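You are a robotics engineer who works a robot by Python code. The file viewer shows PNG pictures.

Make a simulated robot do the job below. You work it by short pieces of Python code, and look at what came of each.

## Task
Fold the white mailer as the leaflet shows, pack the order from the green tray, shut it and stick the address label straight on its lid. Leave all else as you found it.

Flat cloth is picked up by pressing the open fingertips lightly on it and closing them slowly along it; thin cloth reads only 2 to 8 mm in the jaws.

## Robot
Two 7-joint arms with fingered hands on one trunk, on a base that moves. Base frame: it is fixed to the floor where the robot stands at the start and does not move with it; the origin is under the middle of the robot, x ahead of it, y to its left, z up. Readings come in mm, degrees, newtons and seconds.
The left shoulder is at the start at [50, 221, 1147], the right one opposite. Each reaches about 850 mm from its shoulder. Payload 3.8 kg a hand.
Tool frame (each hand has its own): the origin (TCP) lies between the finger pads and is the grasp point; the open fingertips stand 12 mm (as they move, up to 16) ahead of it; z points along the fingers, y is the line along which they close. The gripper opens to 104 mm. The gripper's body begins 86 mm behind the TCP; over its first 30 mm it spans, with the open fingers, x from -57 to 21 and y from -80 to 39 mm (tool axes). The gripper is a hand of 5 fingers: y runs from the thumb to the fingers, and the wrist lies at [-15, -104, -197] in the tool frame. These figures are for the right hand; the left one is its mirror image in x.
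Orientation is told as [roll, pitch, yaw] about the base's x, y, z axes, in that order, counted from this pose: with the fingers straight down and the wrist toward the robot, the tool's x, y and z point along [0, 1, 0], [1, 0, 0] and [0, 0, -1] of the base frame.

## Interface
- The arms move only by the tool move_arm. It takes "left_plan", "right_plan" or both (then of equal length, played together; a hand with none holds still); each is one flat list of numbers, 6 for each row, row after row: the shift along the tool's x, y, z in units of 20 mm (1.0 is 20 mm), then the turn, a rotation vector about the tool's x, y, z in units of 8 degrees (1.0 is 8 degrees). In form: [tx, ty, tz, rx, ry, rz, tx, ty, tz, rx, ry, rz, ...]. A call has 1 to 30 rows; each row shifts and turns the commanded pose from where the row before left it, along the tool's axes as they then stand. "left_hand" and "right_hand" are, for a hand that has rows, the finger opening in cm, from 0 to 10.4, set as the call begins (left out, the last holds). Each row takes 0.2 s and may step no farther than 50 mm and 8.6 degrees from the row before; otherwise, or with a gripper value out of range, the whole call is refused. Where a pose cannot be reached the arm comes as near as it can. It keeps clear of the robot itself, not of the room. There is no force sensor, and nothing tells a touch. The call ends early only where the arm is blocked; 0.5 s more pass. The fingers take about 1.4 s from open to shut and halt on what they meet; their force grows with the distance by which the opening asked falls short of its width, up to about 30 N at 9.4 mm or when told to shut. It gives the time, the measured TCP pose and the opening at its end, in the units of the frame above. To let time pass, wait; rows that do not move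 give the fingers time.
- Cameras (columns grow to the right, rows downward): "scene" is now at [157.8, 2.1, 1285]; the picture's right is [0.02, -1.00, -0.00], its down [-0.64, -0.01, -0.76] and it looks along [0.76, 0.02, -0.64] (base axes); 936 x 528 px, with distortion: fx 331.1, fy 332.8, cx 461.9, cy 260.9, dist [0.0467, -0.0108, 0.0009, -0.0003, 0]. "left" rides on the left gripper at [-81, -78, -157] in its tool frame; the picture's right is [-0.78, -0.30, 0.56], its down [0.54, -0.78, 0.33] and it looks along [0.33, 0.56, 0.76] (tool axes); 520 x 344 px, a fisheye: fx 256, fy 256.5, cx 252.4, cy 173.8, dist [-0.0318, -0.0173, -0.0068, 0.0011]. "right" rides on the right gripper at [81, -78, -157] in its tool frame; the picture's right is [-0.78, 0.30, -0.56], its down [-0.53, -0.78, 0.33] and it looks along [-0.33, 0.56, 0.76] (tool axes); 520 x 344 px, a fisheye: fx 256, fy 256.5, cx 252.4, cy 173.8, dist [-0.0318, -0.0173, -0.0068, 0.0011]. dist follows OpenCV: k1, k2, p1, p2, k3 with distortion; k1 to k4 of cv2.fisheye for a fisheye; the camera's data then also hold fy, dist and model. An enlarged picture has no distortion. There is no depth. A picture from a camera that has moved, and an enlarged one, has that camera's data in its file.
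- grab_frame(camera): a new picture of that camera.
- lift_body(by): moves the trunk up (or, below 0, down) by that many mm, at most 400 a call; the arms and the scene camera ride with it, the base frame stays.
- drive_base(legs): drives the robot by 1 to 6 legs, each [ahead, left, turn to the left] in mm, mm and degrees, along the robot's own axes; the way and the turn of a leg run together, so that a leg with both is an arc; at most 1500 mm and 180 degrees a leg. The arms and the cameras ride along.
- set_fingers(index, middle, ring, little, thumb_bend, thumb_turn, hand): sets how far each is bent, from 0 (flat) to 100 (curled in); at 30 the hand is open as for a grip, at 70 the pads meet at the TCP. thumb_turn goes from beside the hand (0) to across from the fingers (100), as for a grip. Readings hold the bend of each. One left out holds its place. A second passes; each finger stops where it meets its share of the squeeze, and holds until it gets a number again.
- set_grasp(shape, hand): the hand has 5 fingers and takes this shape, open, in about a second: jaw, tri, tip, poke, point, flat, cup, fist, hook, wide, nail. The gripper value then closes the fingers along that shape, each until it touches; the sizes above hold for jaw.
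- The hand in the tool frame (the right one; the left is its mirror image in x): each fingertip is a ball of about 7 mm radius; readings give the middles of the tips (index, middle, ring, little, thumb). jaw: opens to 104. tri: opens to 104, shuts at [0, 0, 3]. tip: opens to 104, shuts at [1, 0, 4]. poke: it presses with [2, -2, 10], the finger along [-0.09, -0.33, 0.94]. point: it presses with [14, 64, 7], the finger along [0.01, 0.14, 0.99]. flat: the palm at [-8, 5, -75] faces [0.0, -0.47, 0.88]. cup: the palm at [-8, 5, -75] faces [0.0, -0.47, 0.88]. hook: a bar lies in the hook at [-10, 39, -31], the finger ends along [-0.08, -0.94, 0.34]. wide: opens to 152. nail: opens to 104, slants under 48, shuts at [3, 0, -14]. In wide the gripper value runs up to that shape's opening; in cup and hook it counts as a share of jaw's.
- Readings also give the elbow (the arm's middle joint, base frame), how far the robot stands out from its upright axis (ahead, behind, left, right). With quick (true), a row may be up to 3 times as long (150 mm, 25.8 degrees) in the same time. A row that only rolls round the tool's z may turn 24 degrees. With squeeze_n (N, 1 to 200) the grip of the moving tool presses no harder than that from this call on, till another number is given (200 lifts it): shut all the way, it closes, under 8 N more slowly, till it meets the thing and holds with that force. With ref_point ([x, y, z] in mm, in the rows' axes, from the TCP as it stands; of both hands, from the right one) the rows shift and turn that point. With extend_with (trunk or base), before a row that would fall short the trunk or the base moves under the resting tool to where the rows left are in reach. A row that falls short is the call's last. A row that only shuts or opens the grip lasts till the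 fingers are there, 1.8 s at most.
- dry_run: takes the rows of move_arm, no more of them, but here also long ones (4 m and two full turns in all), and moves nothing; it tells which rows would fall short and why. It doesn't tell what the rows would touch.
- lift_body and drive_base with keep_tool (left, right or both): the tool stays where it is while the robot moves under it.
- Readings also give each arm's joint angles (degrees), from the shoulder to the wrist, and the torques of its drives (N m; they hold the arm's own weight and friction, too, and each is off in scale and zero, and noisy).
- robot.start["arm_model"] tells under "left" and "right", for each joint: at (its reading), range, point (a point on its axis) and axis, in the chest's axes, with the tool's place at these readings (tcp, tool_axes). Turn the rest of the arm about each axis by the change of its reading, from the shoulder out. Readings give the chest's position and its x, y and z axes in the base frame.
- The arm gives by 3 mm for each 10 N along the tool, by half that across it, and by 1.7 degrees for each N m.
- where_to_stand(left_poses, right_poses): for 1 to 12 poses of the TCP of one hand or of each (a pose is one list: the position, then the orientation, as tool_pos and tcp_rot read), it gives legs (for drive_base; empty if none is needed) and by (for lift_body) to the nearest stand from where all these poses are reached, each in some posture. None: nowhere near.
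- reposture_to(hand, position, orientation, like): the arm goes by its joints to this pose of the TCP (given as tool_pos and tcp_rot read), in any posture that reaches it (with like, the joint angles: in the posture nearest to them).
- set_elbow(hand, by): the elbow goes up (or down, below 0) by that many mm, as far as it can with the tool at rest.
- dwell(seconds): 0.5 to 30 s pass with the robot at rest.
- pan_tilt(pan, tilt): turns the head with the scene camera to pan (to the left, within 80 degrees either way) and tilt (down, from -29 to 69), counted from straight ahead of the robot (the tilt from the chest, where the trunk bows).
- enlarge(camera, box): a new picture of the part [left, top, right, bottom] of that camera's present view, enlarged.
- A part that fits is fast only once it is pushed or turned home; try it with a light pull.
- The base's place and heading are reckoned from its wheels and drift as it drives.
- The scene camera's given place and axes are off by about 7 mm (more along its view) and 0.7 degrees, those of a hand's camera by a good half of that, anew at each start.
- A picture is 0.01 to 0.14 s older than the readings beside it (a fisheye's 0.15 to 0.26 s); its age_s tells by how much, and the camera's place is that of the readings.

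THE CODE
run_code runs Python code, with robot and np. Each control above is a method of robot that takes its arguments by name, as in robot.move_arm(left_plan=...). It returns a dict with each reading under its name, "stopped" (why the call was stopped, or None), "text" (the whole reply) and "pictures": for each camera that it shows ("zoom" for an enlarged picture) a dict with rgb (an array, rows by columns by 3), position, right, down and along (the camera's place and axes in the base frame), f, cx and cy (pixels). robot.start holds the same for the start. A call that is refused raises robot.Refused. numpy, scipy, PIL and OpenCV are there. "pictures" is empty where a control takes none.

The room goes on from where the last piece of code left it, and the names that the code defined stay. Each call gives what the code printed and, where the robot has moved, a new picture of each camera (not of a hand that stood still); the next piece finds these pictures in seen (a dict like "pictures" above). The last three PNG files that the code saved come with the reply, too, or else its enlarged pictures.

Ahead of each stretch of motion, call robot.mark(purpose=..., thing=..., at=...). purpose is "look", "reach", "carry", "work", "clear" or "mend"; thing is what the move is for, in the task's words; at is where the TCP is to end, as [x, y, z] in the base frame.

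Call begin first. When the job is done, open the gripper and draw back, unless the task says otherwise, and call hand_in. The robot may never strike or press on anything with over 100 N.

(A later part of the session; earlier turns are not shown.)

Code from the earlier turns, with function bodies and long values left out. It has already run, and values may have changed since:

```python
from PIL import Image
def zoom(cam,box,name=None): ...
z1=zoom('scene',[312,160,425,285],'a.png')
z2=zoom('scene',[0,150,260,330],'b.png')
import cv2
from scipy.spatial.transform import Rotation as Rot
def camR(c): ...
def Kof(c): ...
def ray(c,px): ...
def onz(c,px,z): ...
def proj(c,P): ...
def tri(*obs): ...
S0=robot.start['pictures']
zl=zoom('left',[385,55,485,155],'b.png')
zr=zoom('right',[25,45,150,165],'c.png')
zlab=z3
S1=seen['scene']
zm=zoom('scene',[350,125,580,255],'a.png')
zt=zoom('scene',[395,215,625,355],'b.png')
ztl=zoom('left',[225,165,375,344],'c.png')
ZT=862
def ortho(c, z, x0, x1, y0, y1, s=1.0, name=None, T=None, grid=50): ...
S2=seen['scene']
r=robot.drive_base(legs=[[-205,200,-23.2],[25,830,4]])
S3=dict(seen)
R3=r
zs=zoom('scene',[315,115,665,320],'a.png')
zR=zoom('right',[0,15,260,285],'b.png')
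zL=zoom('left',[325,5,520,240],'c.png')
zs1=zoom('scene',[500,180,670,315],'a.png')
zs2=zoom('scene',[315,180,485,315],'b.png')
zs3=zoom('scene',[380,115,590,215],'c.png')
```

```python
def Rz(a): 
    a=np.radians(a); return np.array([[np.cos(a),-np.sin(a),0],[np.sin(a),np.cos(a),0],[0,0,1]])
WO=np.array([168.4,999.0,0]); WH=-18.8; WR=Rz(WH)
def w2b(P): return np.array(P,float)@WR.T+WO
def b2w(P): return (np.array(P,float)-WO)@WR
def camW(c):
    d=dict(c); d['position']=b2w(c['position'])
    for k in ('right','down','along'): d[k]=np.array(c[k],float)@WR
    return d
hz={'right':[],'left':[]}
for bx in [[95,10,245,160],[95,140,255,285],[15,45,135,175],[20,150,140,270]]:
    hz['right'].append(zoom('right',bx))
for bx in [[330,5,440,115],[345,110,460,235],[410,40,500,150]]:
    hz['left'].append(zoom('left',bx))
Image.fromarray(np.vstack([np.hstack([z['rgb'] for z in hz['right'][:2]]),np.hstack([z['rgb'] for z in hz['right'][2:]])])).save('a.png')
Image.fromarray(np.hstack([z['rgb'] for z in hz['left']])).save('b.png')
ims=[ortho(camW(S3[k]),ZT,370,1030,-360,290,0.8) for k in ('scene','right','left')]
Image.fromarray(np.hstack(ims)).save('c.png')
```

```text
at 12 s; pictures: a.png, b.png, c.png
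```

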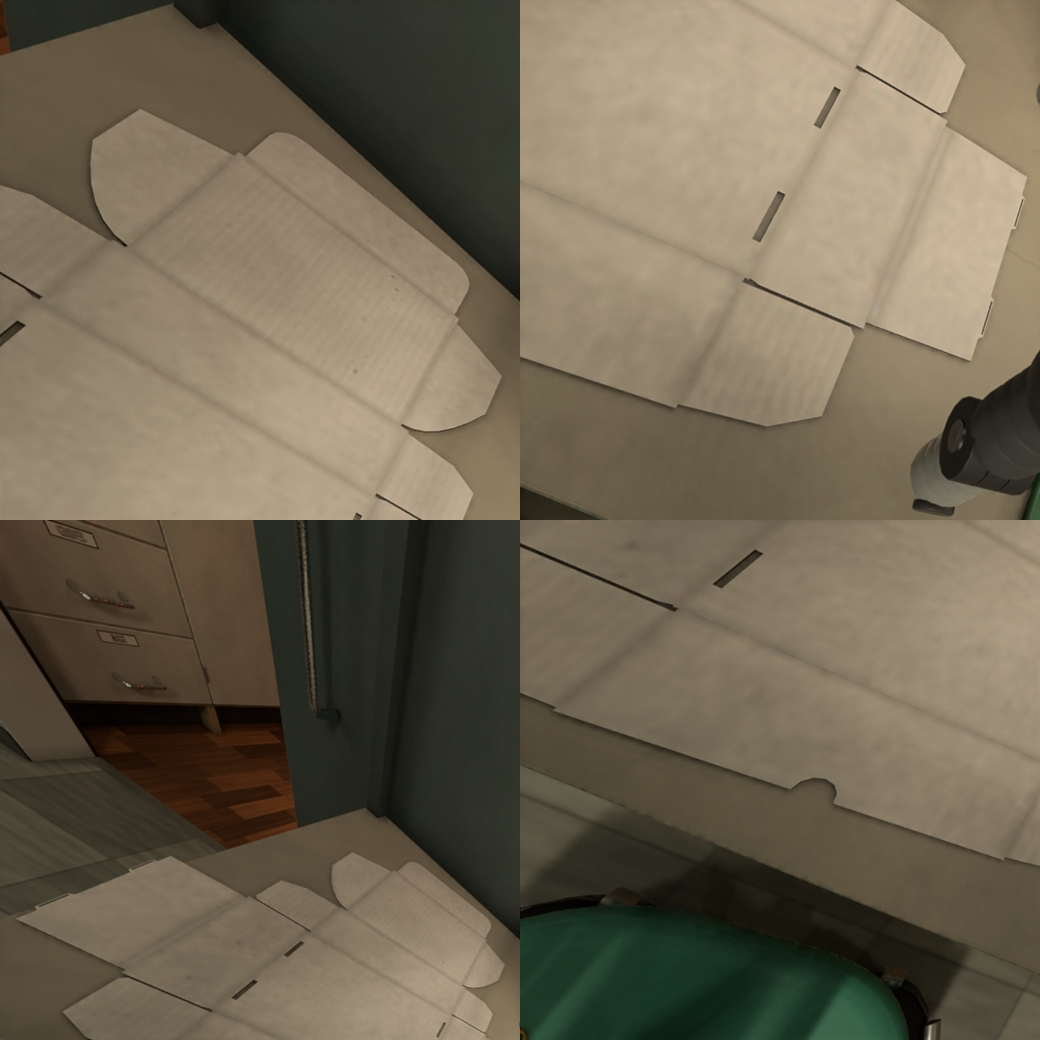

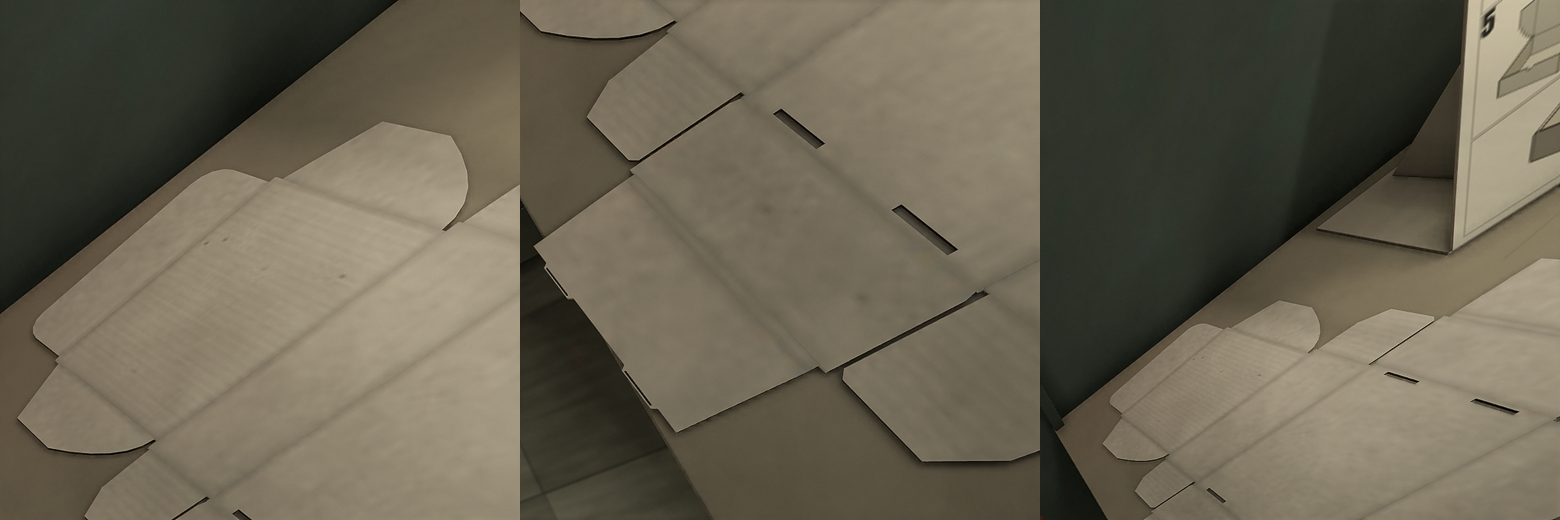

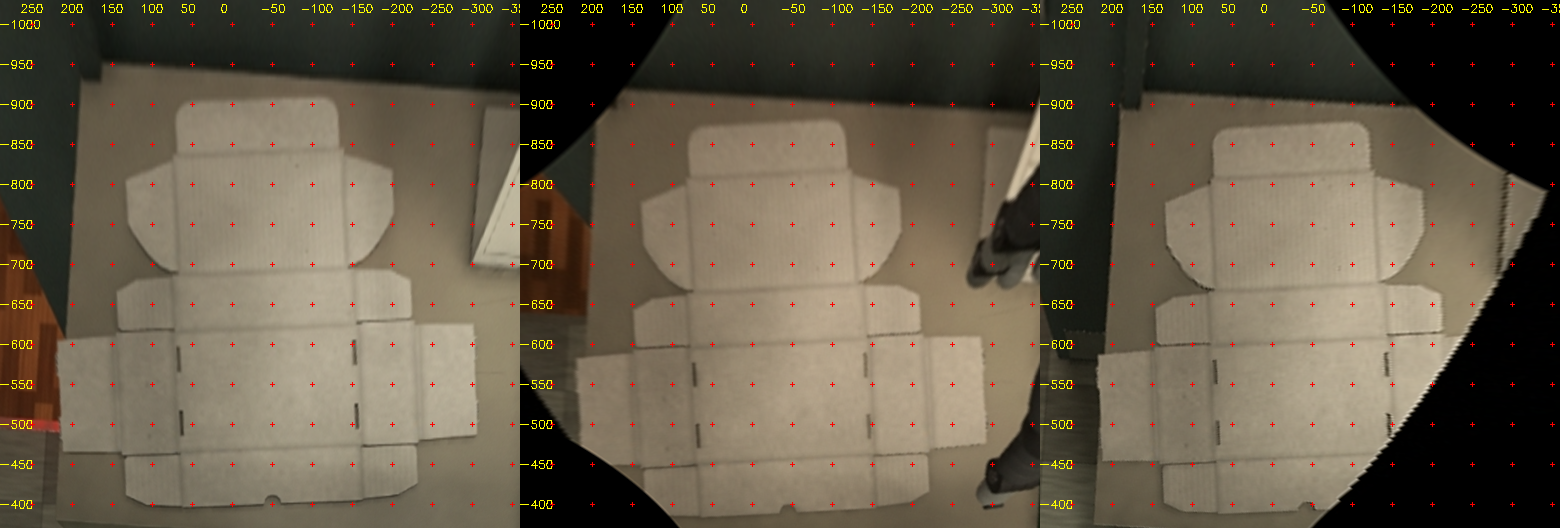

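```python
from scipy.optimize import least_squares
def camname(c):
    return c['name']
for z in (zs,zs1,zs2,zs3,zlab,zm,zt,z1,z2,S1,S2,S0['scene'],S3['scene']): z['name']='scene'
for z in hz['right']+[zr,zR,S0['right'],S3['right']]: z['name']='right'
for z in hz['left']+[zl,zL,ztl,S0['left'],S3['left']]: z['name']='left'
CAL={k:np.zeros(6) for k in ('scene','left','right')}
def fix(c,cal=None):
    p=(cal or CAL)[c['name']]; R=camR(c); U,_,V=np.linalg.svd(R); R=U@V; d=dict(c)
    d['position']=np.array(c['position'],float)+R@p[:3]
    R2=R@Rot.from_rotvec(np.radians(p[3:])).as_matrix()
    d['right'],d['down'],d['along']=R2.T
    return d
R0,R1,R2_,R3_=hz['right'];L0,L1,L2=hz['left']
OBS={
'slotRB':[(zs1,(322.5,148)),(R1,(307,107)),(L2,(362,377.5))],
'slotRF':[(zs1,(361.5,278)),(R1,(248.5,216.5)),(L2,(454.5,406))],
'slotLB':[(zs2,(560,162)),(R2_,(294,429)),(L1,(279,129))],
'slotLF':[(zs2,(554.5,295)),(R3_,(218,49)),(R2_,(245,470)),(L1,(404.5,229))],
'RinF':[(zs1,(738,320)),(R1,(451,360))],'RinB':[(zs1,(624,96)),(R1,(506,178))],
'RoutB':[(zs1,(466,91)),(R1,(427,120))],'RoutF':[(zs1,(568,339)),(R1,(342,329))],
'earFRa':[(zs1,(601,444)),(R1,(302,415))],'earFRb':[(zs1,(549,474)),(R1,(248,426))],
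'fwR':[(zs1,(434,490)),(R1,(157,406))],'fwL':[(zs2,(535,513)),(R3_,(35,189))],
'LinF':[(zs2,(176,362)),(L1,(156,432))],'LinB':[(zs2,(238,128)),(L1,(14,246)),(R2_,(169,336))],
'LoutF':[(zs2,(359,371)),(L1,(306,373))],'LoutB':[(zs2,(399,113)),(L1,(110,170))],
'earFLa':[(zs2,(351,479)),(L1,(402,461)),(R2_,(63,492))],
'flapLa':[(zs3,(96,199)),(R0,(140,109)),(L0,(17,418))],'flapLb':[(zs3,(88,264)),(R0,(93,139)),(L0,(49,447))],
'flapRa':[(zs3,(764,183)),(R0,(501,376)),(L0,(383,122))],'flapRb':[(zs3,(787,246)),(R0,(486,414)),(L0,(451,136))],
'lidL':[(zs3,(219,166)),(R0,(238,152)),(L0,(55,358))],'lidR':[(zs3,(636,156)),(R0,(459,318)),(L0,(274,177))],
'spot':[(zs3,(569,308)),(R0,(355,371)),(L0,(344,276))],
'earBRa':[(zs3,(870,355)),(R1,(445,64)),(R0,(473,493))],
'earBLa':[(zs2,(415,44)),(L1,(67,116))],'earBLb':[(zs2,(466,27)),(L1,(88,80))],
'leafL':[(S3['scene'],(610.5,180)),(L2,(412,251))],
}
for i,(a,b,c) in enumerate([((433,116),(95,271),(397,244)),((613,177),(242,229),(453,329)),((456,381),(297,379),(260,374)),((257,299),(123,406),(182,264))]):
    OBS['lab%d'%i]=[(zlab,a),(zl,b),(zr,c)]
OBS['yel0']=[(zt,(430,277)),(ztl,(251,243))]
OBS['yel1']=[(zt,(771,234)),(ztl,(298,30))]
OBS['blue0']=[(zt,(151,238)),(ztl,(144,404))]
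OBS['blue1']=[(zt,(221,381)),(ztl,(289,435))]
# automatic matches between pictures of one stand
def sift_pairs(c1,c2,tol=25,maxn=40,rot_only=False):
    s=cv2.SIFT_create(); g=lambda c:cv2.cvtColor(c['rgb'],cv2.COLOR_RGB2GRAY)
    k1,d1=s.detectAndCompute(g(c1),None);k2,d2=s.detectAndCompute(g(c2),None)
    ms=[m for m,n_ in cv2.BFMatcher().knnMatch(d1,d2,k=2) if m.distance<0.72*n_.distance]
    out=[]
    for m in sorted(ms,key=lambda m:m.distance):
        p1,p2=k1[m.queryIdx].pt,k2[m.trainIdx].pt
        P,res=tri((fix(c1),p1),(fix(c2),p2))
        d=np.linalg.norm(P-c1['position'])
        if max(res)<tol*d/500 and (P-c1['position'])@c1['along']>100 and d<2500: out.append([(c1,p1),(c2,p2)])
    return out[:maxn]
for i,o in enumerate(sift_pairs(S0['scene'],S1)): OBS['a%d'%i]=o
for i,o in enumerate(sift_pairs(S2,S1)): OBS['b%d'%i]=o
print(len(OBS))
KNOWN=[]  # (camera, px, point in base frame, sigma mm)
def calibrate(verbose=True):
    names=list(OBS)
    pre=[]
    for n_ in names:
        l=[]
        for c,px in OBS[n_]:
            R=camR(c);U,_,V=np.linalg.svd(R);R=U@V
            l.append((c['name'],R,np.array(c['position'],float),R.T@ray(c,px),c['f']))
        pre.append(l)
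    def rays(l,Rs,cal): return [(pos+R@cal[k][:3],R@Rs[k]@d,f) for k,R,pos,d,f in l]
    def res(x,full=False):
        cal={k:x[6*i:6*i+6] for i,k in enumerate(('scene','left','right'))}
        Rs={k:Rot.from_rotvec(np.radians(v[3:])).as_matrix() for k,v in cal.items()}
        out=[];Ps={};E={}
        for n_,l in zip(names,pre):
            rr=rays(l,Rs,cal);A=np.zeros((3,3));b=np.zeros(3)
            for o,d,f in rr: M=np.eye(3)-np.outer(d,d);A+=M;b+=M@o
            P=np.linalg.solve(A,b);Ps[n_]=P;e=[]
            for o,d,f in rr:
                v=P-o;dist=np.linalg.norm(v);e+=list(np.cross(v/dist,d)/np.hypot(0.8/f,0.0008))
            out+=e;E[n_]=np.abs(e).max()
        for c,px,P,sg in KNOWN:
            cc=fix(c,cal);d=ray(cc,px);out+=list(np.cross(P-cc['position'],d)/sg)
        pr=np.r_[x[:6]/[4,4,7,.5,.5,.5],x[6:12]/[2.3,2.3,4,.28,.28,.28],x[12:]/[2.3,2.3,4,.28,.28,.28]]
        if full: return Ps,E
        out=np.array(out); out=np.sign(out)*np.sqrt(4*np.log1p(out**2/4))
        return np.r_[out,pr]
    s=least_squares(res,np.concatenate([CAL[k] for k in ('scene','left','right')]))
    for i,k in enumerate(('scene','left','right')): CAL[k]=s.x[6*i:6*i+6].copy()
    sd=np.sqrt(np.diag(np.linalg.inv(s.jac.T@s.jac)))
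    Ps,E=res(s.x,True)
    if verbose:
        for i,k in enumerate(CAL): print(k,np.round(CAL[k],2).tolist(),np.round(sd[6*i:6*i+6],2).tolist())
    return Ps,E
Ps,E=calibrate()
for k in Ps:
    if not (k[0] in 'ab' and k[1].isdigit()): print(k,b2w(Ps[k]),round(E[k],1))
```

```text
116
scene [-3.14, 5.92, 1.93, -0.46, -0.04, -0.22] [1.42, 1.72, 1.76, 0.13, 0.15, 0.09]
left [-0.74, -3.98, -8.43, -0.32, -0.24, 0.16] [1.82, 1.47, 2.58, 0.17, 0.2, 0.13]
right [2.19, 0.6, 0.47, -0.31, 0.11, 0.39] [1.64, 1.51, 2.65, 0.17, 0.19, 0.13]
slotRB [ 572.9 -146.   863.2] 1.0
slotRF [ 496.3 -149.7  862.8] 1.2
slotLB [564.   68.4 861.6] 0.3
slotLF [487.1  64.6 861. ] 0.7
RinF [ 475.8 -297.8  859.8] 0.0
RinB [ 605.3 -289.5  865.1] 0.3
RoutB [ 613.  -219.4  861.3] 0.2
RoutF [ 463.9 -225.2  862.4] 0.0
earFRa [ 416.6 -225.6  858.8] 0.1
earFRb [ 402.6 -201.9  860. ] 0.1
fwR [ 396.3 -158.5  859. ] 0.1
fwL [386.3  64.5 858.6] 0.3
LinF [452.6 210.5 860.8] 0.0
LinB [585.2 216.4 862.2] 0.8
LoutF [448.3 138.1 860.9] 0.0
LoutB [596.6 145.2 861.4] 0.0
earFLa [399.6 132.6 860. ] 0.4
flapLa [778.5 132.6 862.6] 0.5
flapLb [725.8 129.6 863.3] 0.6
flapRa [ 792.1 -190.2  863.3] 0.5
flapRb [ 741.5 -193.3  862.5] 0.6
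lidL [807.9  75.1 863.4] 0.6
lidR [ 820.4 -131.5  861.3] 0.4
spot [693.6 -87.5 863.2] 0.3
earBRa [ 660.5 -213.5  863.3] 0.4
earBLa [644.6 144.2 863.1] 0.5
earBLb [658.8 121.1 862.6] 0.9
leafL [ 679.3 -286.4  864.2] 0.8
lab0 [ 728.1 -763.6  933.7] 0.7
lab1 [ 715.  -837.6  934.6] 1.5
lab2 [ 605.1 -820.6  933.7] 1.2
lab3 [ 617.1 -746.2  932.9] 1.3
yel0 [ 474.5 -518.3  877. ] 0.4
yel1 [ 625.1 -577.4  876. ] 0.3
blue0 [ 371.1 -423.5  879.9] 0.2
blue1 [ 363.1 -527.4  877.9] 0.1
at 12 s; pictures: none, as the robot has not moved
```

```python
class Frame:
    def __init__(s,o,h): s.o=np.array(o,float); s.h=h; s.R=Rz(h)
    def to(s,P): return np.array(P,float)@s.R.T+s.o      # frame -> base
    def frm(s,P): return (np.array(P,float)-s.o)@s.R      # base -> frame
    def cam(s,c):
        c=fix(c); d=dict(c); d['position']=s.frm(c['position'])
        for k in ('right','down','along'): d[k]=np.array(c[k],float)@s.R
        return d
ZT=859.0
B=Frame(w2b([530.1,-40.7,ZT]),WH+2.42)
for k in Ps:
    if not (k[0] in 'ab' and k[1].isdigit()): print(k,B.frm(Ps[k]))
a=ortho(B.cam(zs),3,-170,380,-280,280,1.8,'a.png',grid=20*5//2)
for p in [(303,322),(385,122),(920,372),(670,190),(745,338),(912,347),(598,128),(612,181),(851,190)]: print(p,onz(B.cam(S3['scene']),p,0))
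```

```text
slotRB [  38.3 -107.     4.2]
slotRF [ -38.4 -107.5    3.8]
slotLB [ 38.5 107.5   2.6]
slotLF [-38.5 107.    2. ]
RinF [ -65.1 -254.6    0.8]
RinB [  64.7 -251.8    6.1]
RoutB [  75.3 -182.     2.3]
RoutF [ -74.  -181.5    3.4]
earFRa [-121.2 -180.    -0.2]
earFRb [-134.2 -155.7    1. ]
fwR [-138.7 -112.     0. ]
fwL [-139.3  111.2   -0.4]
LinF [-66.8 254.2   1.8]
LinB [ 65.9 254.6   3.2]
LoutF [-74.2 182.1   1.9]
LoutB [ 74.3 182.9   2.4]
earFLa [-123.   178.6    1. ]
flapLa [255.5 162.6   3.6]
flapLb [202.7 161.9   4.3]
flapRa [ 255.5 -160.4    4.3]
flapRb [ 204.7 -161.4    3.5]
lidL [282.4 104.    4.4]
lidR [ 286.2 -103.     2.3]
spot [161.4 -53.7   4.2]
earBRa [ 123.  -178.2    4.3]
earBLa [122.2 179.9   4.1]
earBLb [135.4 156.2   3.6]
leafL [ 138.7 -251.8    5.2]
lab0 [ 167.3 -730.6   74.7]
lab1 [ 151.1 -804.    75.6]
lab2 [  42.  -782.3   74.7]
lab3 [  57.1 -708.5   73.9]
yel0 [ -75.7 -474.8   18. ]
yel1 [  72.3 -540.3   17. ]
blue0 [-175.  -375.8   20.9]
blue1 [-187.4 -479.2   18.9]
(303, 322) [-148.3  266.2    0. ]
(385, 122) [383.5 211.1   0. ]
(920, 372) [-242.6 -497.6   -0. ]
(670, 190) [ 107.1 -354.     0. ]
(745, 338) [-193.4 -318.     0. ]
(912, 347) [-211.2 -516.2    0. ]
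(598, 128) [ 335.  -286.4    0. ]
(612, 181) [ 139.6 -255.7    0. ]
(851, 190) [  90.3 -675.5    0. ]
at 12 s; pictures: a.png
```

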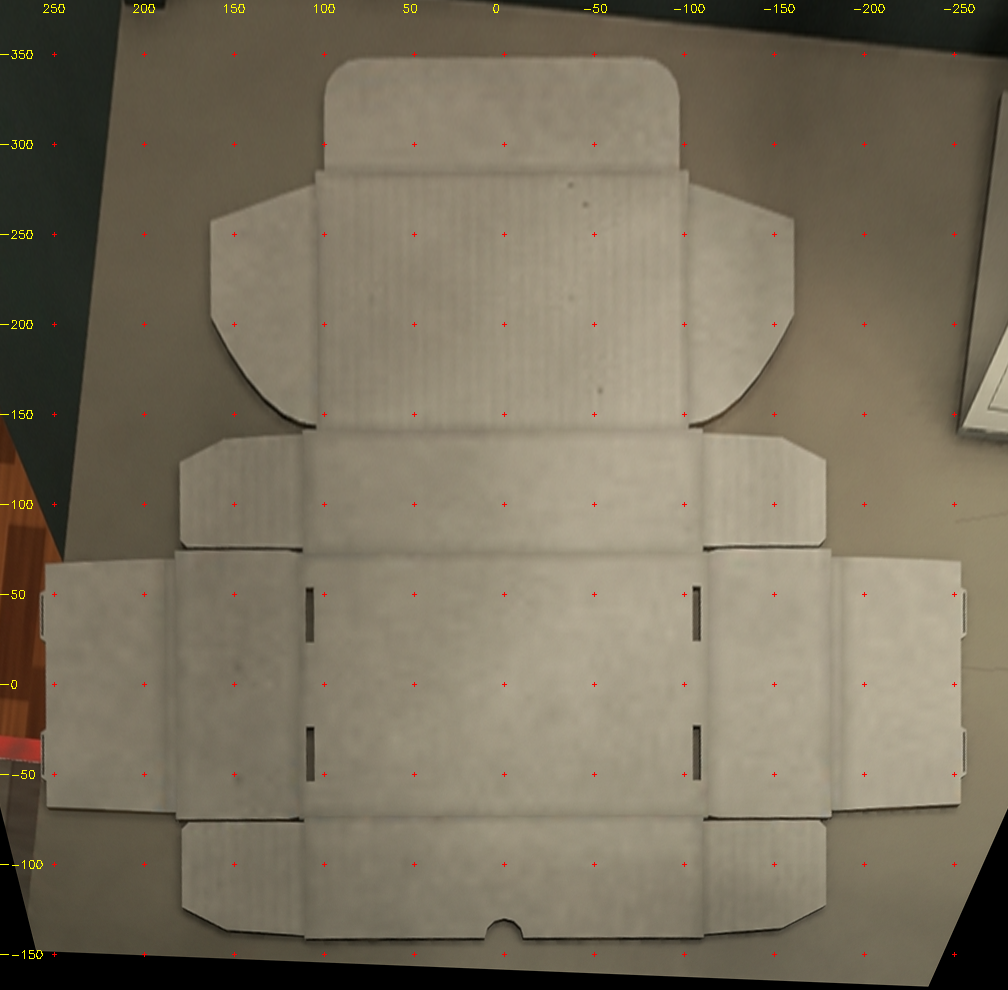

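```python
a=zoom('right',[190,270,250,330]);b=zoom('right',[245,125,325,205]);c=zoom('left',[250,255,310,315]);d=zoom('left',[185,125,265,205])
Image.fromarray(np.vstack([np.hstack([a['rgb'],b['rgb']]),np.hstack([c['rgb'],d['rgb']])])).save('a.png')
e=zoom('scene',[610,70,760,195],'b.png');f=zoom('scene',[50,20,220,140],'c.png')
thumbz=dict(ra=a,rb=b,lc=c,ld=d,se=e,sf=f)
print([x for x in dir(robot) if not x.startswith('_')])
import os; print(os.getcwd(), os.listdir('.'))
```

```text
['Refused', 'start']
/workdir/runs/start0 ['now.json', '.link', '.new', 'a.png', '.mark', 'c.png', '.shown', 'printed.txt', 'pics', 'b.png']
at 12 s; pictures: a.png, b.png, c.png
```

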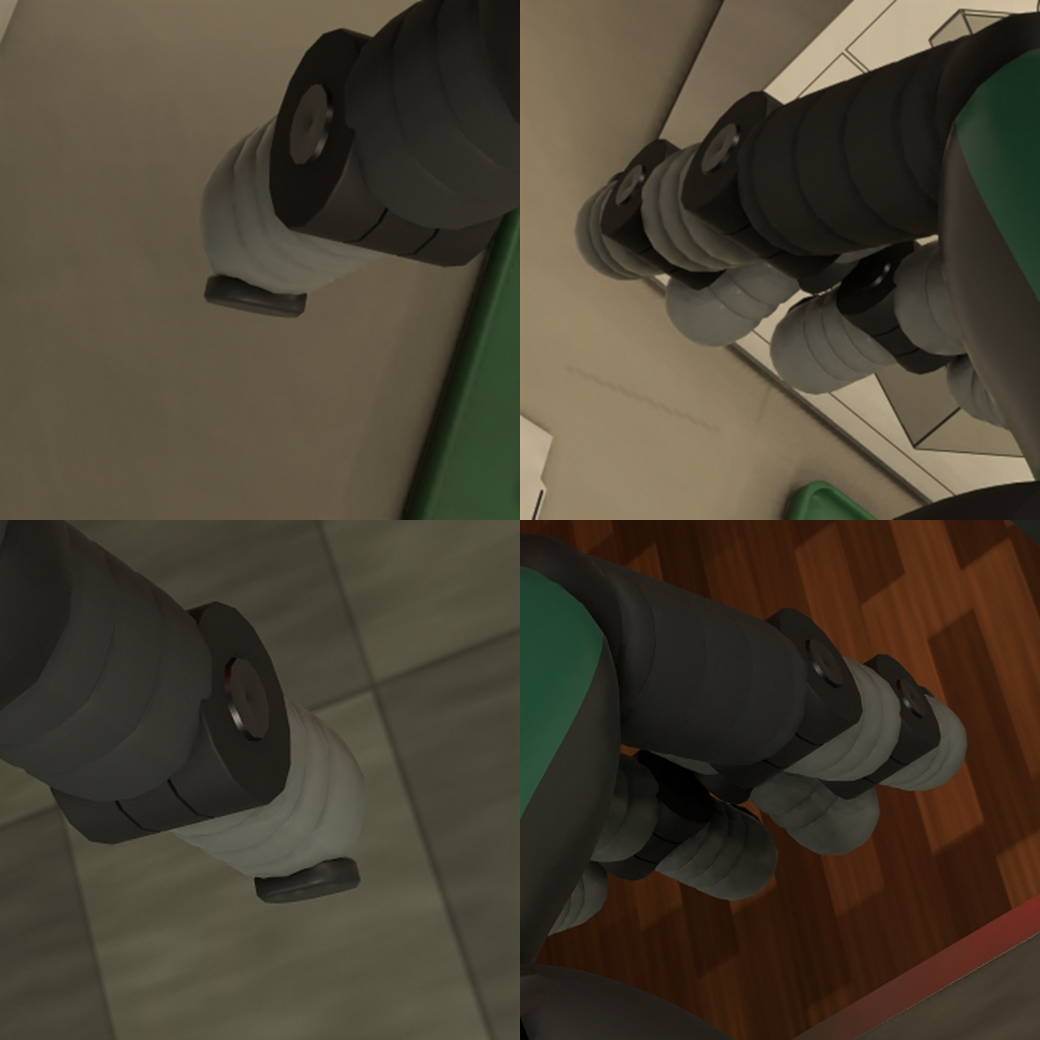

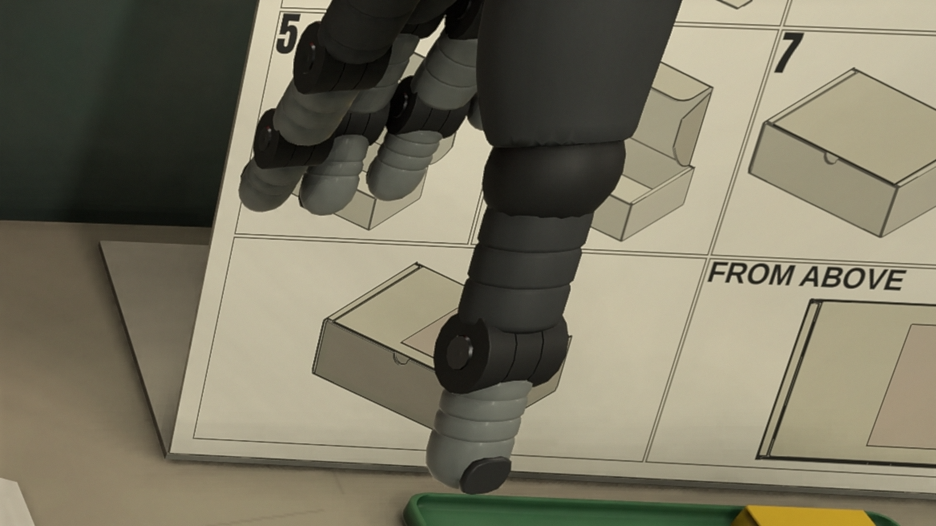

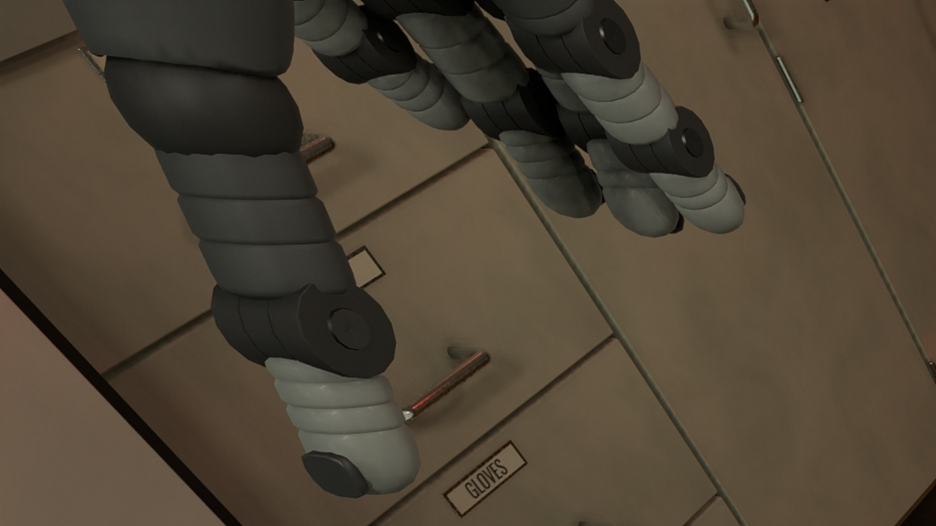

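```python
R_0=np.array([[0,1,0],[1,0,0],[0,0,-1.]]).T
def rpy2R(rpy): return Rot.from_euler('xyz',rpy,degrees=True).as_matrix()@R_0
def R2rpy(R): return Rot.from_matrix(R@R_0.T).as_euler('xyz',degrees=True)
ST={'r':R3}
def pose(h,r=None):
    r=r or ST['r']; return np.array(r[h+'_tool_pos'],float),rpy2R(r[h+'_tcp_rot'])
for k in ('ra','rb'): thumbz[k]['name']='right'
for k in ('lc','ld'): thumbz[k]['name']='left'
for k in ('se','sf'): thumbz[k]['name']='scene'
T_=thumbz
p,R=pose('right')
for n_,o in {'thIP':[('se',(461,351)),('ra',(311,123))],'thnail':[('se',(486,474)),('ra',(256,296))],'DIP':[('se',(266,146)),('rb',(112,183))],'PIP':[('se',(311,58)),('rb',(201,150))],'midtip':[('se',(328,193)),('rb',(195,305))],'ringtip':[('se',(393,178)),('rb',(293,353))],'idxtip':[('se',(263,188)),('rb',(95,240))]}.items():
    P,e=tri(*[(fix(T_[k]),px) for k,px in o]); print('R',n_,(P-p)@R,e)
p,R=pose('left')
for n_,o in {'thIP':[('sf',(348,327)),('lc',(246,176))],'thnail':[('sf',(334,473)),('lc',(308,360))],'DIP':[('sf',(694,141)),('ld',(392,178))],'PIP':[('sf',(615,36)),('ld',(305,139))],'midtip':[('sf',(648,205)),('ld',(317,293))],'ringtip':[('sf',(572,187)),('ld',(214,335))],'idxtip':[('sf',(716,203)),('ld',(405,228))]}.items():
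    P,e=tri(*[(fix(T_[k]),px) for k,px in o]); print('L',n_,(P-p)@R,e)
def draw(c,pts,name=None,r=3,col=(255,0,0),im=None,lines=None):
    im=c['rgb'].copy() if im is None else im
    if pts is not None:
        for u in np.atleast_2d(proj(c,pts)):
            if np.all(np.abs(u)<5000): cv2.circle(im,(int(round(u[0]*8)),int(round(u[1]*8))),int(r*8),col,1,cv2.LINE_AA,3)
    for l in (lines or []):
        l=np.array(l,float); q=np.vstack([np.linspace(a,b,8) for a,b in zip(l[:-1],l[1:])])
        cv2.polylines(im,[np.round(proj(c,q)*8).astype(np.int32)],False,col,1,cv2.LINE_AA,3)
    if name: Image.fromarray(im).save(name)
    return im
def tips(h,r=None):
    r=r or ST['r']; p,R=pose(h,r); return p+np.array(r[h+'_fingertips'])@R.T
def drawtips(c,h,im=None):
    c=fix(c)
    for t_ in tips(h):
        d=(t_-c['position'])@c['along']; im=draw(c,t_,r=7*c['f']/d,im=im)
    return im
Image.fromarray(np.vstack([np.hstack([drawtips(T_['ra'],'right'),drawtips(T_['rb'],'right')]),np.hstack([drawtips(T_['lc'],'left'),drawtips(T_['ld'],'left')])])).save('a.png')
Image.fromarray(np.vstack([drawtips(T_['se'],'right'),drawtips(T_['sf'],'left')])).save('b.png')
cs=B.cam(S3['scene']);cl=B.cam(S3['left'])
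print('door handle low',tri((cs,(339,86)),(cl,(246,65))))
print('door foot',onz(cs,(348,210),-ZT),onz(cl,(327,180),-ZT),onz(cl,(352,170),-ZT))
```

```text
R thIP [ 11.2 -55.8 -24.5] [0.6, 0.6]
R thnail [  0.4 -68.3  -3.5] [0.4, 0.4]
R DIP [ 13.   50.  -15.7] [0.7, 0.7]
R PIP [ 16.9  37.5 -42.4] [0.5, 0.5]
R midtip [-11.3  54.   -1.1] [0.0, 0.0]
R ringtip [-26.1  53.4  -5.6] [0.1, 0.1]
R idxtip [ 7.9 50.9 -4. ] [0.2, 0.2]
L thIP [-14.7 -51.6 -20.9] [0.2, 0.2]
L thnail [ -4.  -64.7   0.2] [0.3, 0.3]
L DIP [-20.2  53.4 -14.6] [0.4, 0.4]
L PIP [-21.7  45.6 -37.9] [0.1, 0.1]
L midtip [ 4.1 58.7  1.4] [0.9, 0.9]
L ringtip [21.  60.8 -1.8] [0.6, 0.6]
L idxtip [-12.8  58.5   0.9] [0.9, 0.9]
door handle low (array([407.7, 301.6,  71.9]), [1.1, 1.1])
door foot [1050.1  640.  -859. ] [ 483.7  393.8 -859. ] [ 444.8  247.2 -859. ]
at 12 s; pictures: a.png, b.png
```

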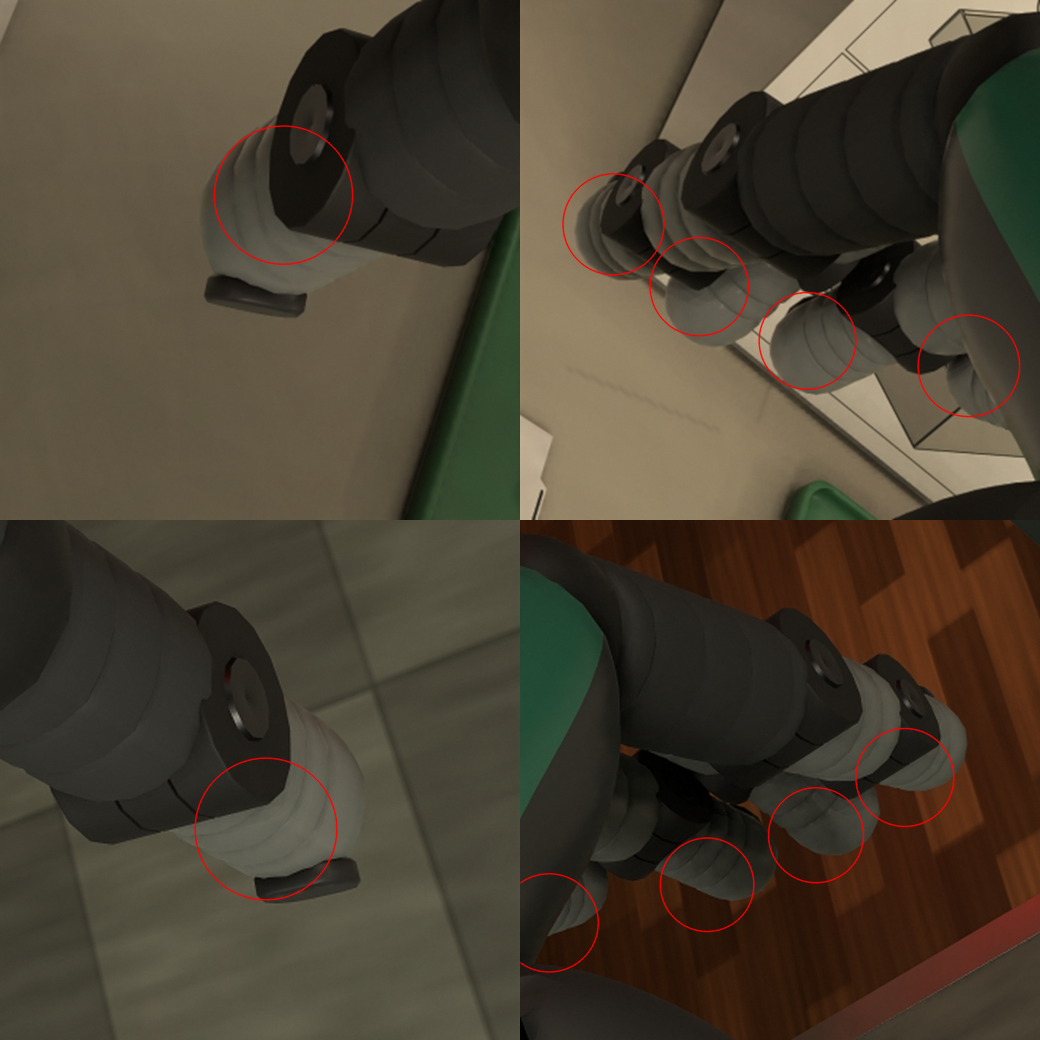

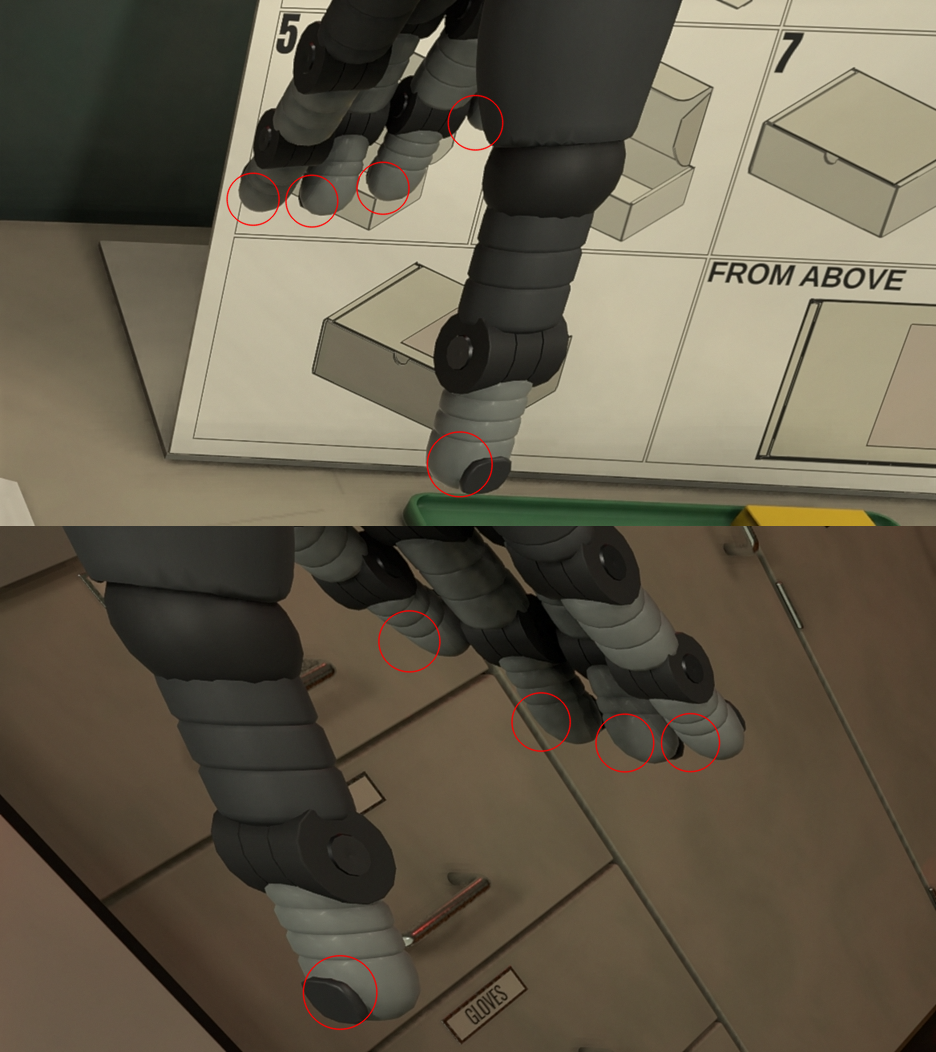

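```python
nom={'right':np.array([[6,59,3],[-11,59,4],[-28,60,0],[-43,57,-19],[0,-60,2.]])}
nom['right']=0.5*(np.array(R3['right_fingertips'])+np.array(R3['left_fingertips'])*[-1,1,1]);nom['left']=nom['right']*[-1,1,1]
def tipb(h,i): p,R=pose(h,R3); return p+R@nom[h][i]
KNOWN=[]
for k,h,l in [('ra','right',[(4,(272,215))]),('rb','right',[(0,(106,230)),(1,(196,297)),(2,(298,346))]),('lc','left',[(4,(296,290))]),('ld','left',[(0,(398,223)),(1,(312,288)),(2,(211,334))]),
  ('se','right',[(0,(264,186)),(1,(326,189)),(2,(392,175)),(4,(460,458))]),('sf','left',[(0,(716,205)),(1,(648,207)),(2,(573,188)),(4,(382,458))])]:
    for i,px in l: KNOWN.append((T_[k],px,tipb(h,i),1.3))
Ps,E=calibrate()
for c,px,P,sg in KNOWN:
    cc=fix(c);print(c['name'],round(np.linalg.norm(np.cross(P-cc['position'],ray(cc,px))),1),end='; ')
print()
for k in Ps:
    if not (k[0] in 'ab' and k[1].isdigit()): print(k,B.frm(Ps[k]),round(E[k],1))
```

```text
scene [-3.89, 8.62, 1.27, -0.4, -0.31, -0.4] [1.13, 0.95, 0.67, 0.12, 0.12, 0.04]
left [-3.37, -0.21, -5.17, -0.37, -0.25, -0.03] [0.91, 0.81, 1.2, 0.13, 0.17, 0.1]
right [1.39, 0.3, 2.16, -0.06, -0.17, 0.21] [0.87, 0.81, 1.14, 0.14, 0.16, 0.09]
right 1.4; right 0.7; right 0.5; right 0.9; left 0.9; left 0.5; left 0.2; left 1.4; scene 1.9; scene 1.5; scene 1.6; scene 1.5; scene 1.4; scene 0.7; scene 2.0; scene 3.0; 
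slotRB [  40.8 -104.6   -0.3] 0.9
slotRF [ -36.3 -105.6   -1. ] 1.1
slotLB [ 40.  111.8  -1.7] 0.4
slotLF [-37.5 110.9  -2.6] 0.8
RinF [ -62.3 -254.1   -4.3] 0.1
RinB [  68.  -250.1    1.7] 0.4
RoutB [  78.4 -179.9   -2.1] 0.2
RoutF [ -71.7 -180.5   -1.7] 0.0
earFRa [-119.3 -179.3   -5.5] 0.1
earFRb [-132.5 -154.9   -4.3] 0.1
fwR [-137.3 -110.9   -5.2] 0.1
fwL [-139.3  114.5   -5.1] 0.4
LinF [-66.6 259.2  -2.7] 0.5
LinB [ 66.4 259.9  -0.2] 1.0
LoutF [-73.6 186.5  -2.8] 0.3
LoutB [ 75.3 187.9  -1.2] 0.1
earFLa [-123.1  182.8   -3.8] 0.7
flapLa [257.2 168.2   0.5] 0.7
flapLb [204.4 167.2   0.9] 0.8
flapRa [ 258.7 -156.7    0.8] 0.5
flapRb [ 208.  -158.1   -0.1] 0.7
lidL [284.5 109.3   1.3] 0.5
lidR [289.3 -98.8  -1.1] 0.2
spot [164.2 -50.1   0.2] 0.3
earBRa [ 126.2 -175.6    0.2] 0.4
earBLa [123.3 185.    0.8] 0.6
earBLb [136.6 161.3   0.3] 1.0
leafL [ 141.9 -249.4    1.4] 0.8
lab0 [ 168.1 -726.1   70.5] 0.9
lab1 [ 152.3 -800.3   71.2] 1.5
lab2 [  42.2 -778.9   70.1] 1.6
lab3 [  56.9 -704.3   69.5] 1.5
yel0 [ -77.1 -469.6   12.3] 1.0
yel1 [  72.5 -535.2   11.4] 1.1
blue0 [-177.8 -369.7   14.9] 0.1
blue1 [-189.8 -474.1   12.5] 0.5
at 12 s; pictures: none, as the robot has not moved
```

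```python
from scipy.spatial.transform import Slerp
sl=np.array([Ps[k] for k in ('slotRB','slotRF','slotLB','slotLF')])
c0=sl.mean(0); v=(sl[2]+sl[3]-sl[0]-sl[1])
ZT=c0[2]-1.5
B=Frame([c0[0],c0[1],ZT],np.degrees(np.arctan2(v[1],v[0]))-90)
print(B.o,B.h,np.linalg.norm(v)/2)
# ---------- box model (frame B: x to the lid, y left, z up from the table)
def rot(ax,a): return Rot.from_rotvec(np.radians(a)*np.array(ax,float)).as_matrix()
HZ=1.0
PAN={} # name: parent, hinge point, axis, outline (flat coords)
PAN['base']=(None,None,None,[(-73.5,-114.5),(73.5,-114.5),(73.5,114.5),(-73.5,114.5)])
PAN['front']=('base',(-73.5,0),(0,1,0),[(-73.5,-112),(-141,-112),(-141,112),(-73.5,112)])
PAN['back']=('base',(73.5,0),(0,-1,0),[(73.5,-112),(142,-112),(142,112),(73.5,112)])
PAN['lid']=('back',(142,0),(0,-1,0),[(142,-104),(286,-104),(286,104),(142,104)])
PAN['tuck']=('lid',(286,0),(0,-1,0),[(286,-99),(328,-99),(343,-93),(349,-79),(349,79),(343,93),(328,99),(286,99)])
for s,k in ((1,'L'),(-1,'R')):
    m=lambda l:[(x,s*y) for x,y in l]
    PAN['earF'+k]=('front',(0,s*112),(s,0,0),m([(-77,112),(-77,177),(-80,180),(-124,180),(-136.5,156),(-139,112)]))
    PAN['earB'+k]=('back',(0,s*112),(s,0,0),m([(77,112),(77,177),(80,180),(124,180),(136.5,156),(139,112)]))
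    PAN['flap'+k]=('lid',(0,s*104),(s,0,0),m([(144,104),(149,120),(163,137),(182,151),(205,163),(257,163),(279,104)]))
    PAN['out'+k]=('base',(0,s*114.5),(s,0,0),m([(-74.5,114.5),(-74.5,183),(74.5,183),(74.5,114.5)]))
    PAN['sp'+k]=('out'+k,(0,s*183),(s,0,0),m([(-71,183),(-71,189),(71,189),(71,183)]))
    PAN['in'+k]=('sp'+k,(0,s*189),(s,0,0),m([(-71,189),(-67,255.5),(67,255.5),(71,189)]))
BOX={k:0. for k in PAN}; BOX.update(x=0.,y=0.,yaw=0.,z=0.)
def ptf(name,a=None):
    a=a or BOX; par,hp,ax,_=PAN[name]
    if par is None: return Rz(a['yaw']),np.array([a['x'],a['y'],a['z']])
    R,t=ptf(par,a); Q=rot(ax,a[name]); h=np.array([hp[0],hp[1],HZ])
    return R@Q,t+R@(h-Q@h)
def ppt(name,xy,a=None,off=0.):
    R,t=ptf(name,a); xy=np.atleast_2d(np.array(xy,float)); P=np.c_[xy,np.full(len(xy),HZ+off)]@R.T+t
    return P[0] if len(P)==1 else P
def wire(a=None,names=None): return [ppt(k,PAN[k][3]+PAN[k][3][:1],a) for k in (names or PAN)]
def overlay(c,name=None,a=None,names=None,hands=True):
    cc=B.cam(c); im=draw(cc,None,lines=wire(a,names),col=(255,40,40))
    if hands:
        for h in ('left','right'):
            for t_ in B.frm(tips(h)):
                d=(t_-cc['position'])@cc['along']
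                if d>20: im=draw(cc,t_,r=7*cc['f']/d,im=im,col=(0,200,255))
    if name: Image.fromarray(im).save(name)
    return im
def zoom(cam,box,name=None):
    z=robot.enlarge(camera=cam,box=[int(b) for b in box])['pictures']['zoom']; z['name']=cam
    if name: Image.fromarray(z['rgb']).save(name)
    return z
def grab(cam):
    z=robot.grab_frame(camera=cam)['pictures'][cam]; z['name']=cam; return z
def zat(cam,P,size,name=None):
    c=B.cam(grab(cam)); u=proj(c,P); d=np.linalg.norm(np.array(P)-c['position']); s=max(size/2*c['f']/d,20); H,W=c['rgb'].shape[:2]
    sx=s; sy=s*(0.56 if cam=='scene' else 1)
    return zoom(cam,[max(0,u[0]-sx),max(0,u[1]-sy),min(W,u[0]+sx),min(H,u[1]+sy)],name)
# ---------- motion helpers, all poses in frame B
def ori(yaw=0,pitch=0,roll=0):
    # pitch>0: fingers point ahead (wrist lower); roll about the hand's heading
    return Rz(yaw)@rot((0,1,0),-pitch)@rot((1,0,0),roll)@R_0
def poseB(h,r=None):
    p,R=pose(h,r); return B.frm(p),B.R.T@R
CMD={h:poseB(h) for h in ('left','right')}
def angle(Ra,Rb): return np.degrees(np.linalg.norm(Rot.from_matrix(Ra.T@Rb).as_rotvec()))
def interp(a,b,n):
    rv=Rot.from_matrix(a[1].T@b[1]).as_rotvec()
    return [(a[0]+(np.array(b[0],float)-a[0])*k/n,a[1]@Rot.from_rotvec(rv*k/n).as_matrix()) for k in range(1,n+1)]
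def path(h,wps,v=35,w=7.5,start=None):
    cur=start or CMD[h]; out=[]
    for wp in wps:
        vv=wp[2] if len(wp)>2 else v
        b=(np.array(wp[0],float),cur[1] if wp[1] is None else wp[1])
        n=max(1,int(np.ceil(max(np.linalg.norm(b[0]-cur[0])/vv,angle(cur[1],b[1])/w)-1e-6)))
        out+=interp(cur,b,n); cur=b
    return out
def torows(start,ps):
    rows=[];p,R=start
    for q,Q in ps:
        rows+=list(R.T@(q-p)/20)+list(np.degrees(Rot.from_matrix(R.T@Q).as_rotvec())/8); p,R=q,Q
    return [float(x) for x in rows]
def stretch(start,ps,n):
    if len(ps)>=n: return ps
    full=[start]+ps;out=[]
    for k in range(1,n+1):
        u=k*len(ps)/n;i=min(int(u),len(ps)-1);f=u-i;a,b=full[i],full[i+1]
        out.append((a[0]+(b[0]-a[0])*f,a[1]@Rot.from_rotvec(Rot.from_matrix(a[1].T@b[1]).as_rotvec()*f).as_matrix()))
    return out
def report(r=None,hs=('left','right')):
    r=r or ST['r']
    for h in hs:
        p,R=poseB(h,r); dv=np.degrees(Rot.from_matrix(R@CMD[h][1].T).as_rotvec())
        print(h,'tcp',p,'err',p-CMD[h][0],'rot',dv,'gap',r[h+'_finger_gap'],'bend',r[h+'_bend'])
        print('   tips',' '.join(str(x) for x in B.frm(tips(h,r))),'\n   q',r[h+'_joint angles'],'tau',r[h+'_joint torques'])
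    print('t',r['t'],'stopped',r['stopped'])
def dry(L=None,R=None):
    n=max(len(L or []),len(R or [])); kw={}
    for h,ps in (('left',L),('right',R)):
        if ps:
            ps=stretch(CMD[h],ps,n)
            if n>30: ps=[ps[int(round(i))] for i in np.linspace(n/30-1,n-1,30)]
            kw[h+'_plan']=torows(CMD[h],ps)
    return robot.dry_run(**kw)['text']
def move(L=None,R=None,lg=None,rg=None,quiet=False,**kw):
    n=max(len(L or []),len(R or [])); P={h:stretch(CMD[h],ps,n) for h,ps in (('left',L),('right',R)) if ps}
    nc=int(np.ceil(n/30)); cuts=[int(round(i*n/nc)) for i in range(nc+1)]
    for a,b in zip(cuts[:-1],cuts[1:]):
        k=dict(kw)
        for h,ps in P.items(): k[h+'_plan']=torows(CMD[h],ps[a:b])
        if a==0:
            if lg is not None: k['left_hand']=lg
            if rg is not None: k['right_hand']=rg
        r=robot.move_arm(**k); ST['r']=r
        for h,ps in P.items(): CMD[h]=ps[b-1]
        if r['stopped']:
            print('STOPPED',r['text'][:600])
            for h in P: CMD[h]=poseB(h)
            report(); raise RuntimeError('stopped')
    if not quiet: report(hs=list(P))
    return r
def hold(h,n): return [CMD[h]]*n
def mark(purpose,thing,at=None):
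    if at is None: robot.mark(purpose=purpose,thing=thing)
    else: robot.mark(purpose=purpose,thing=thing,at=[round(float(x),1) for x in B.to(at)])
def fingers(h,**k):
    r=robot.set_fingers(hand=h,**k); ST['r']=r; print(h,r[h+'_bend'],r[h+'_fingertips'],r['stopped']); return r
def shape(h,s):
    r=robot.set_grasp(hand=h,shape=s); ST['r']=r; print(h,s,r[h+'_finger_gap'],r[h+'_bend'],r[h+'_fingertips'],r['stopped']); return r
_=overlay(zs,'a.png',hands=False)
print(CMD)
```

```text
[659.7 792.1 856.1] -16.10281918476892 216.43836589227857
{'left': (array([-46.5, 336.8, 260.6]), array([[ 0.1,  1. ,  0. ],
       [ 1. , -0.1,  0. ],
       [ 0. ,  0. , -1. ]])), 'right': (array([ -84.8, -154.5,  219.2]), array([[ 0.,  1., -0.],
       [ 1., -0.,  0.],
       [ 0., -0., -1.]]))}
at 12 s; pictures: a.png
```

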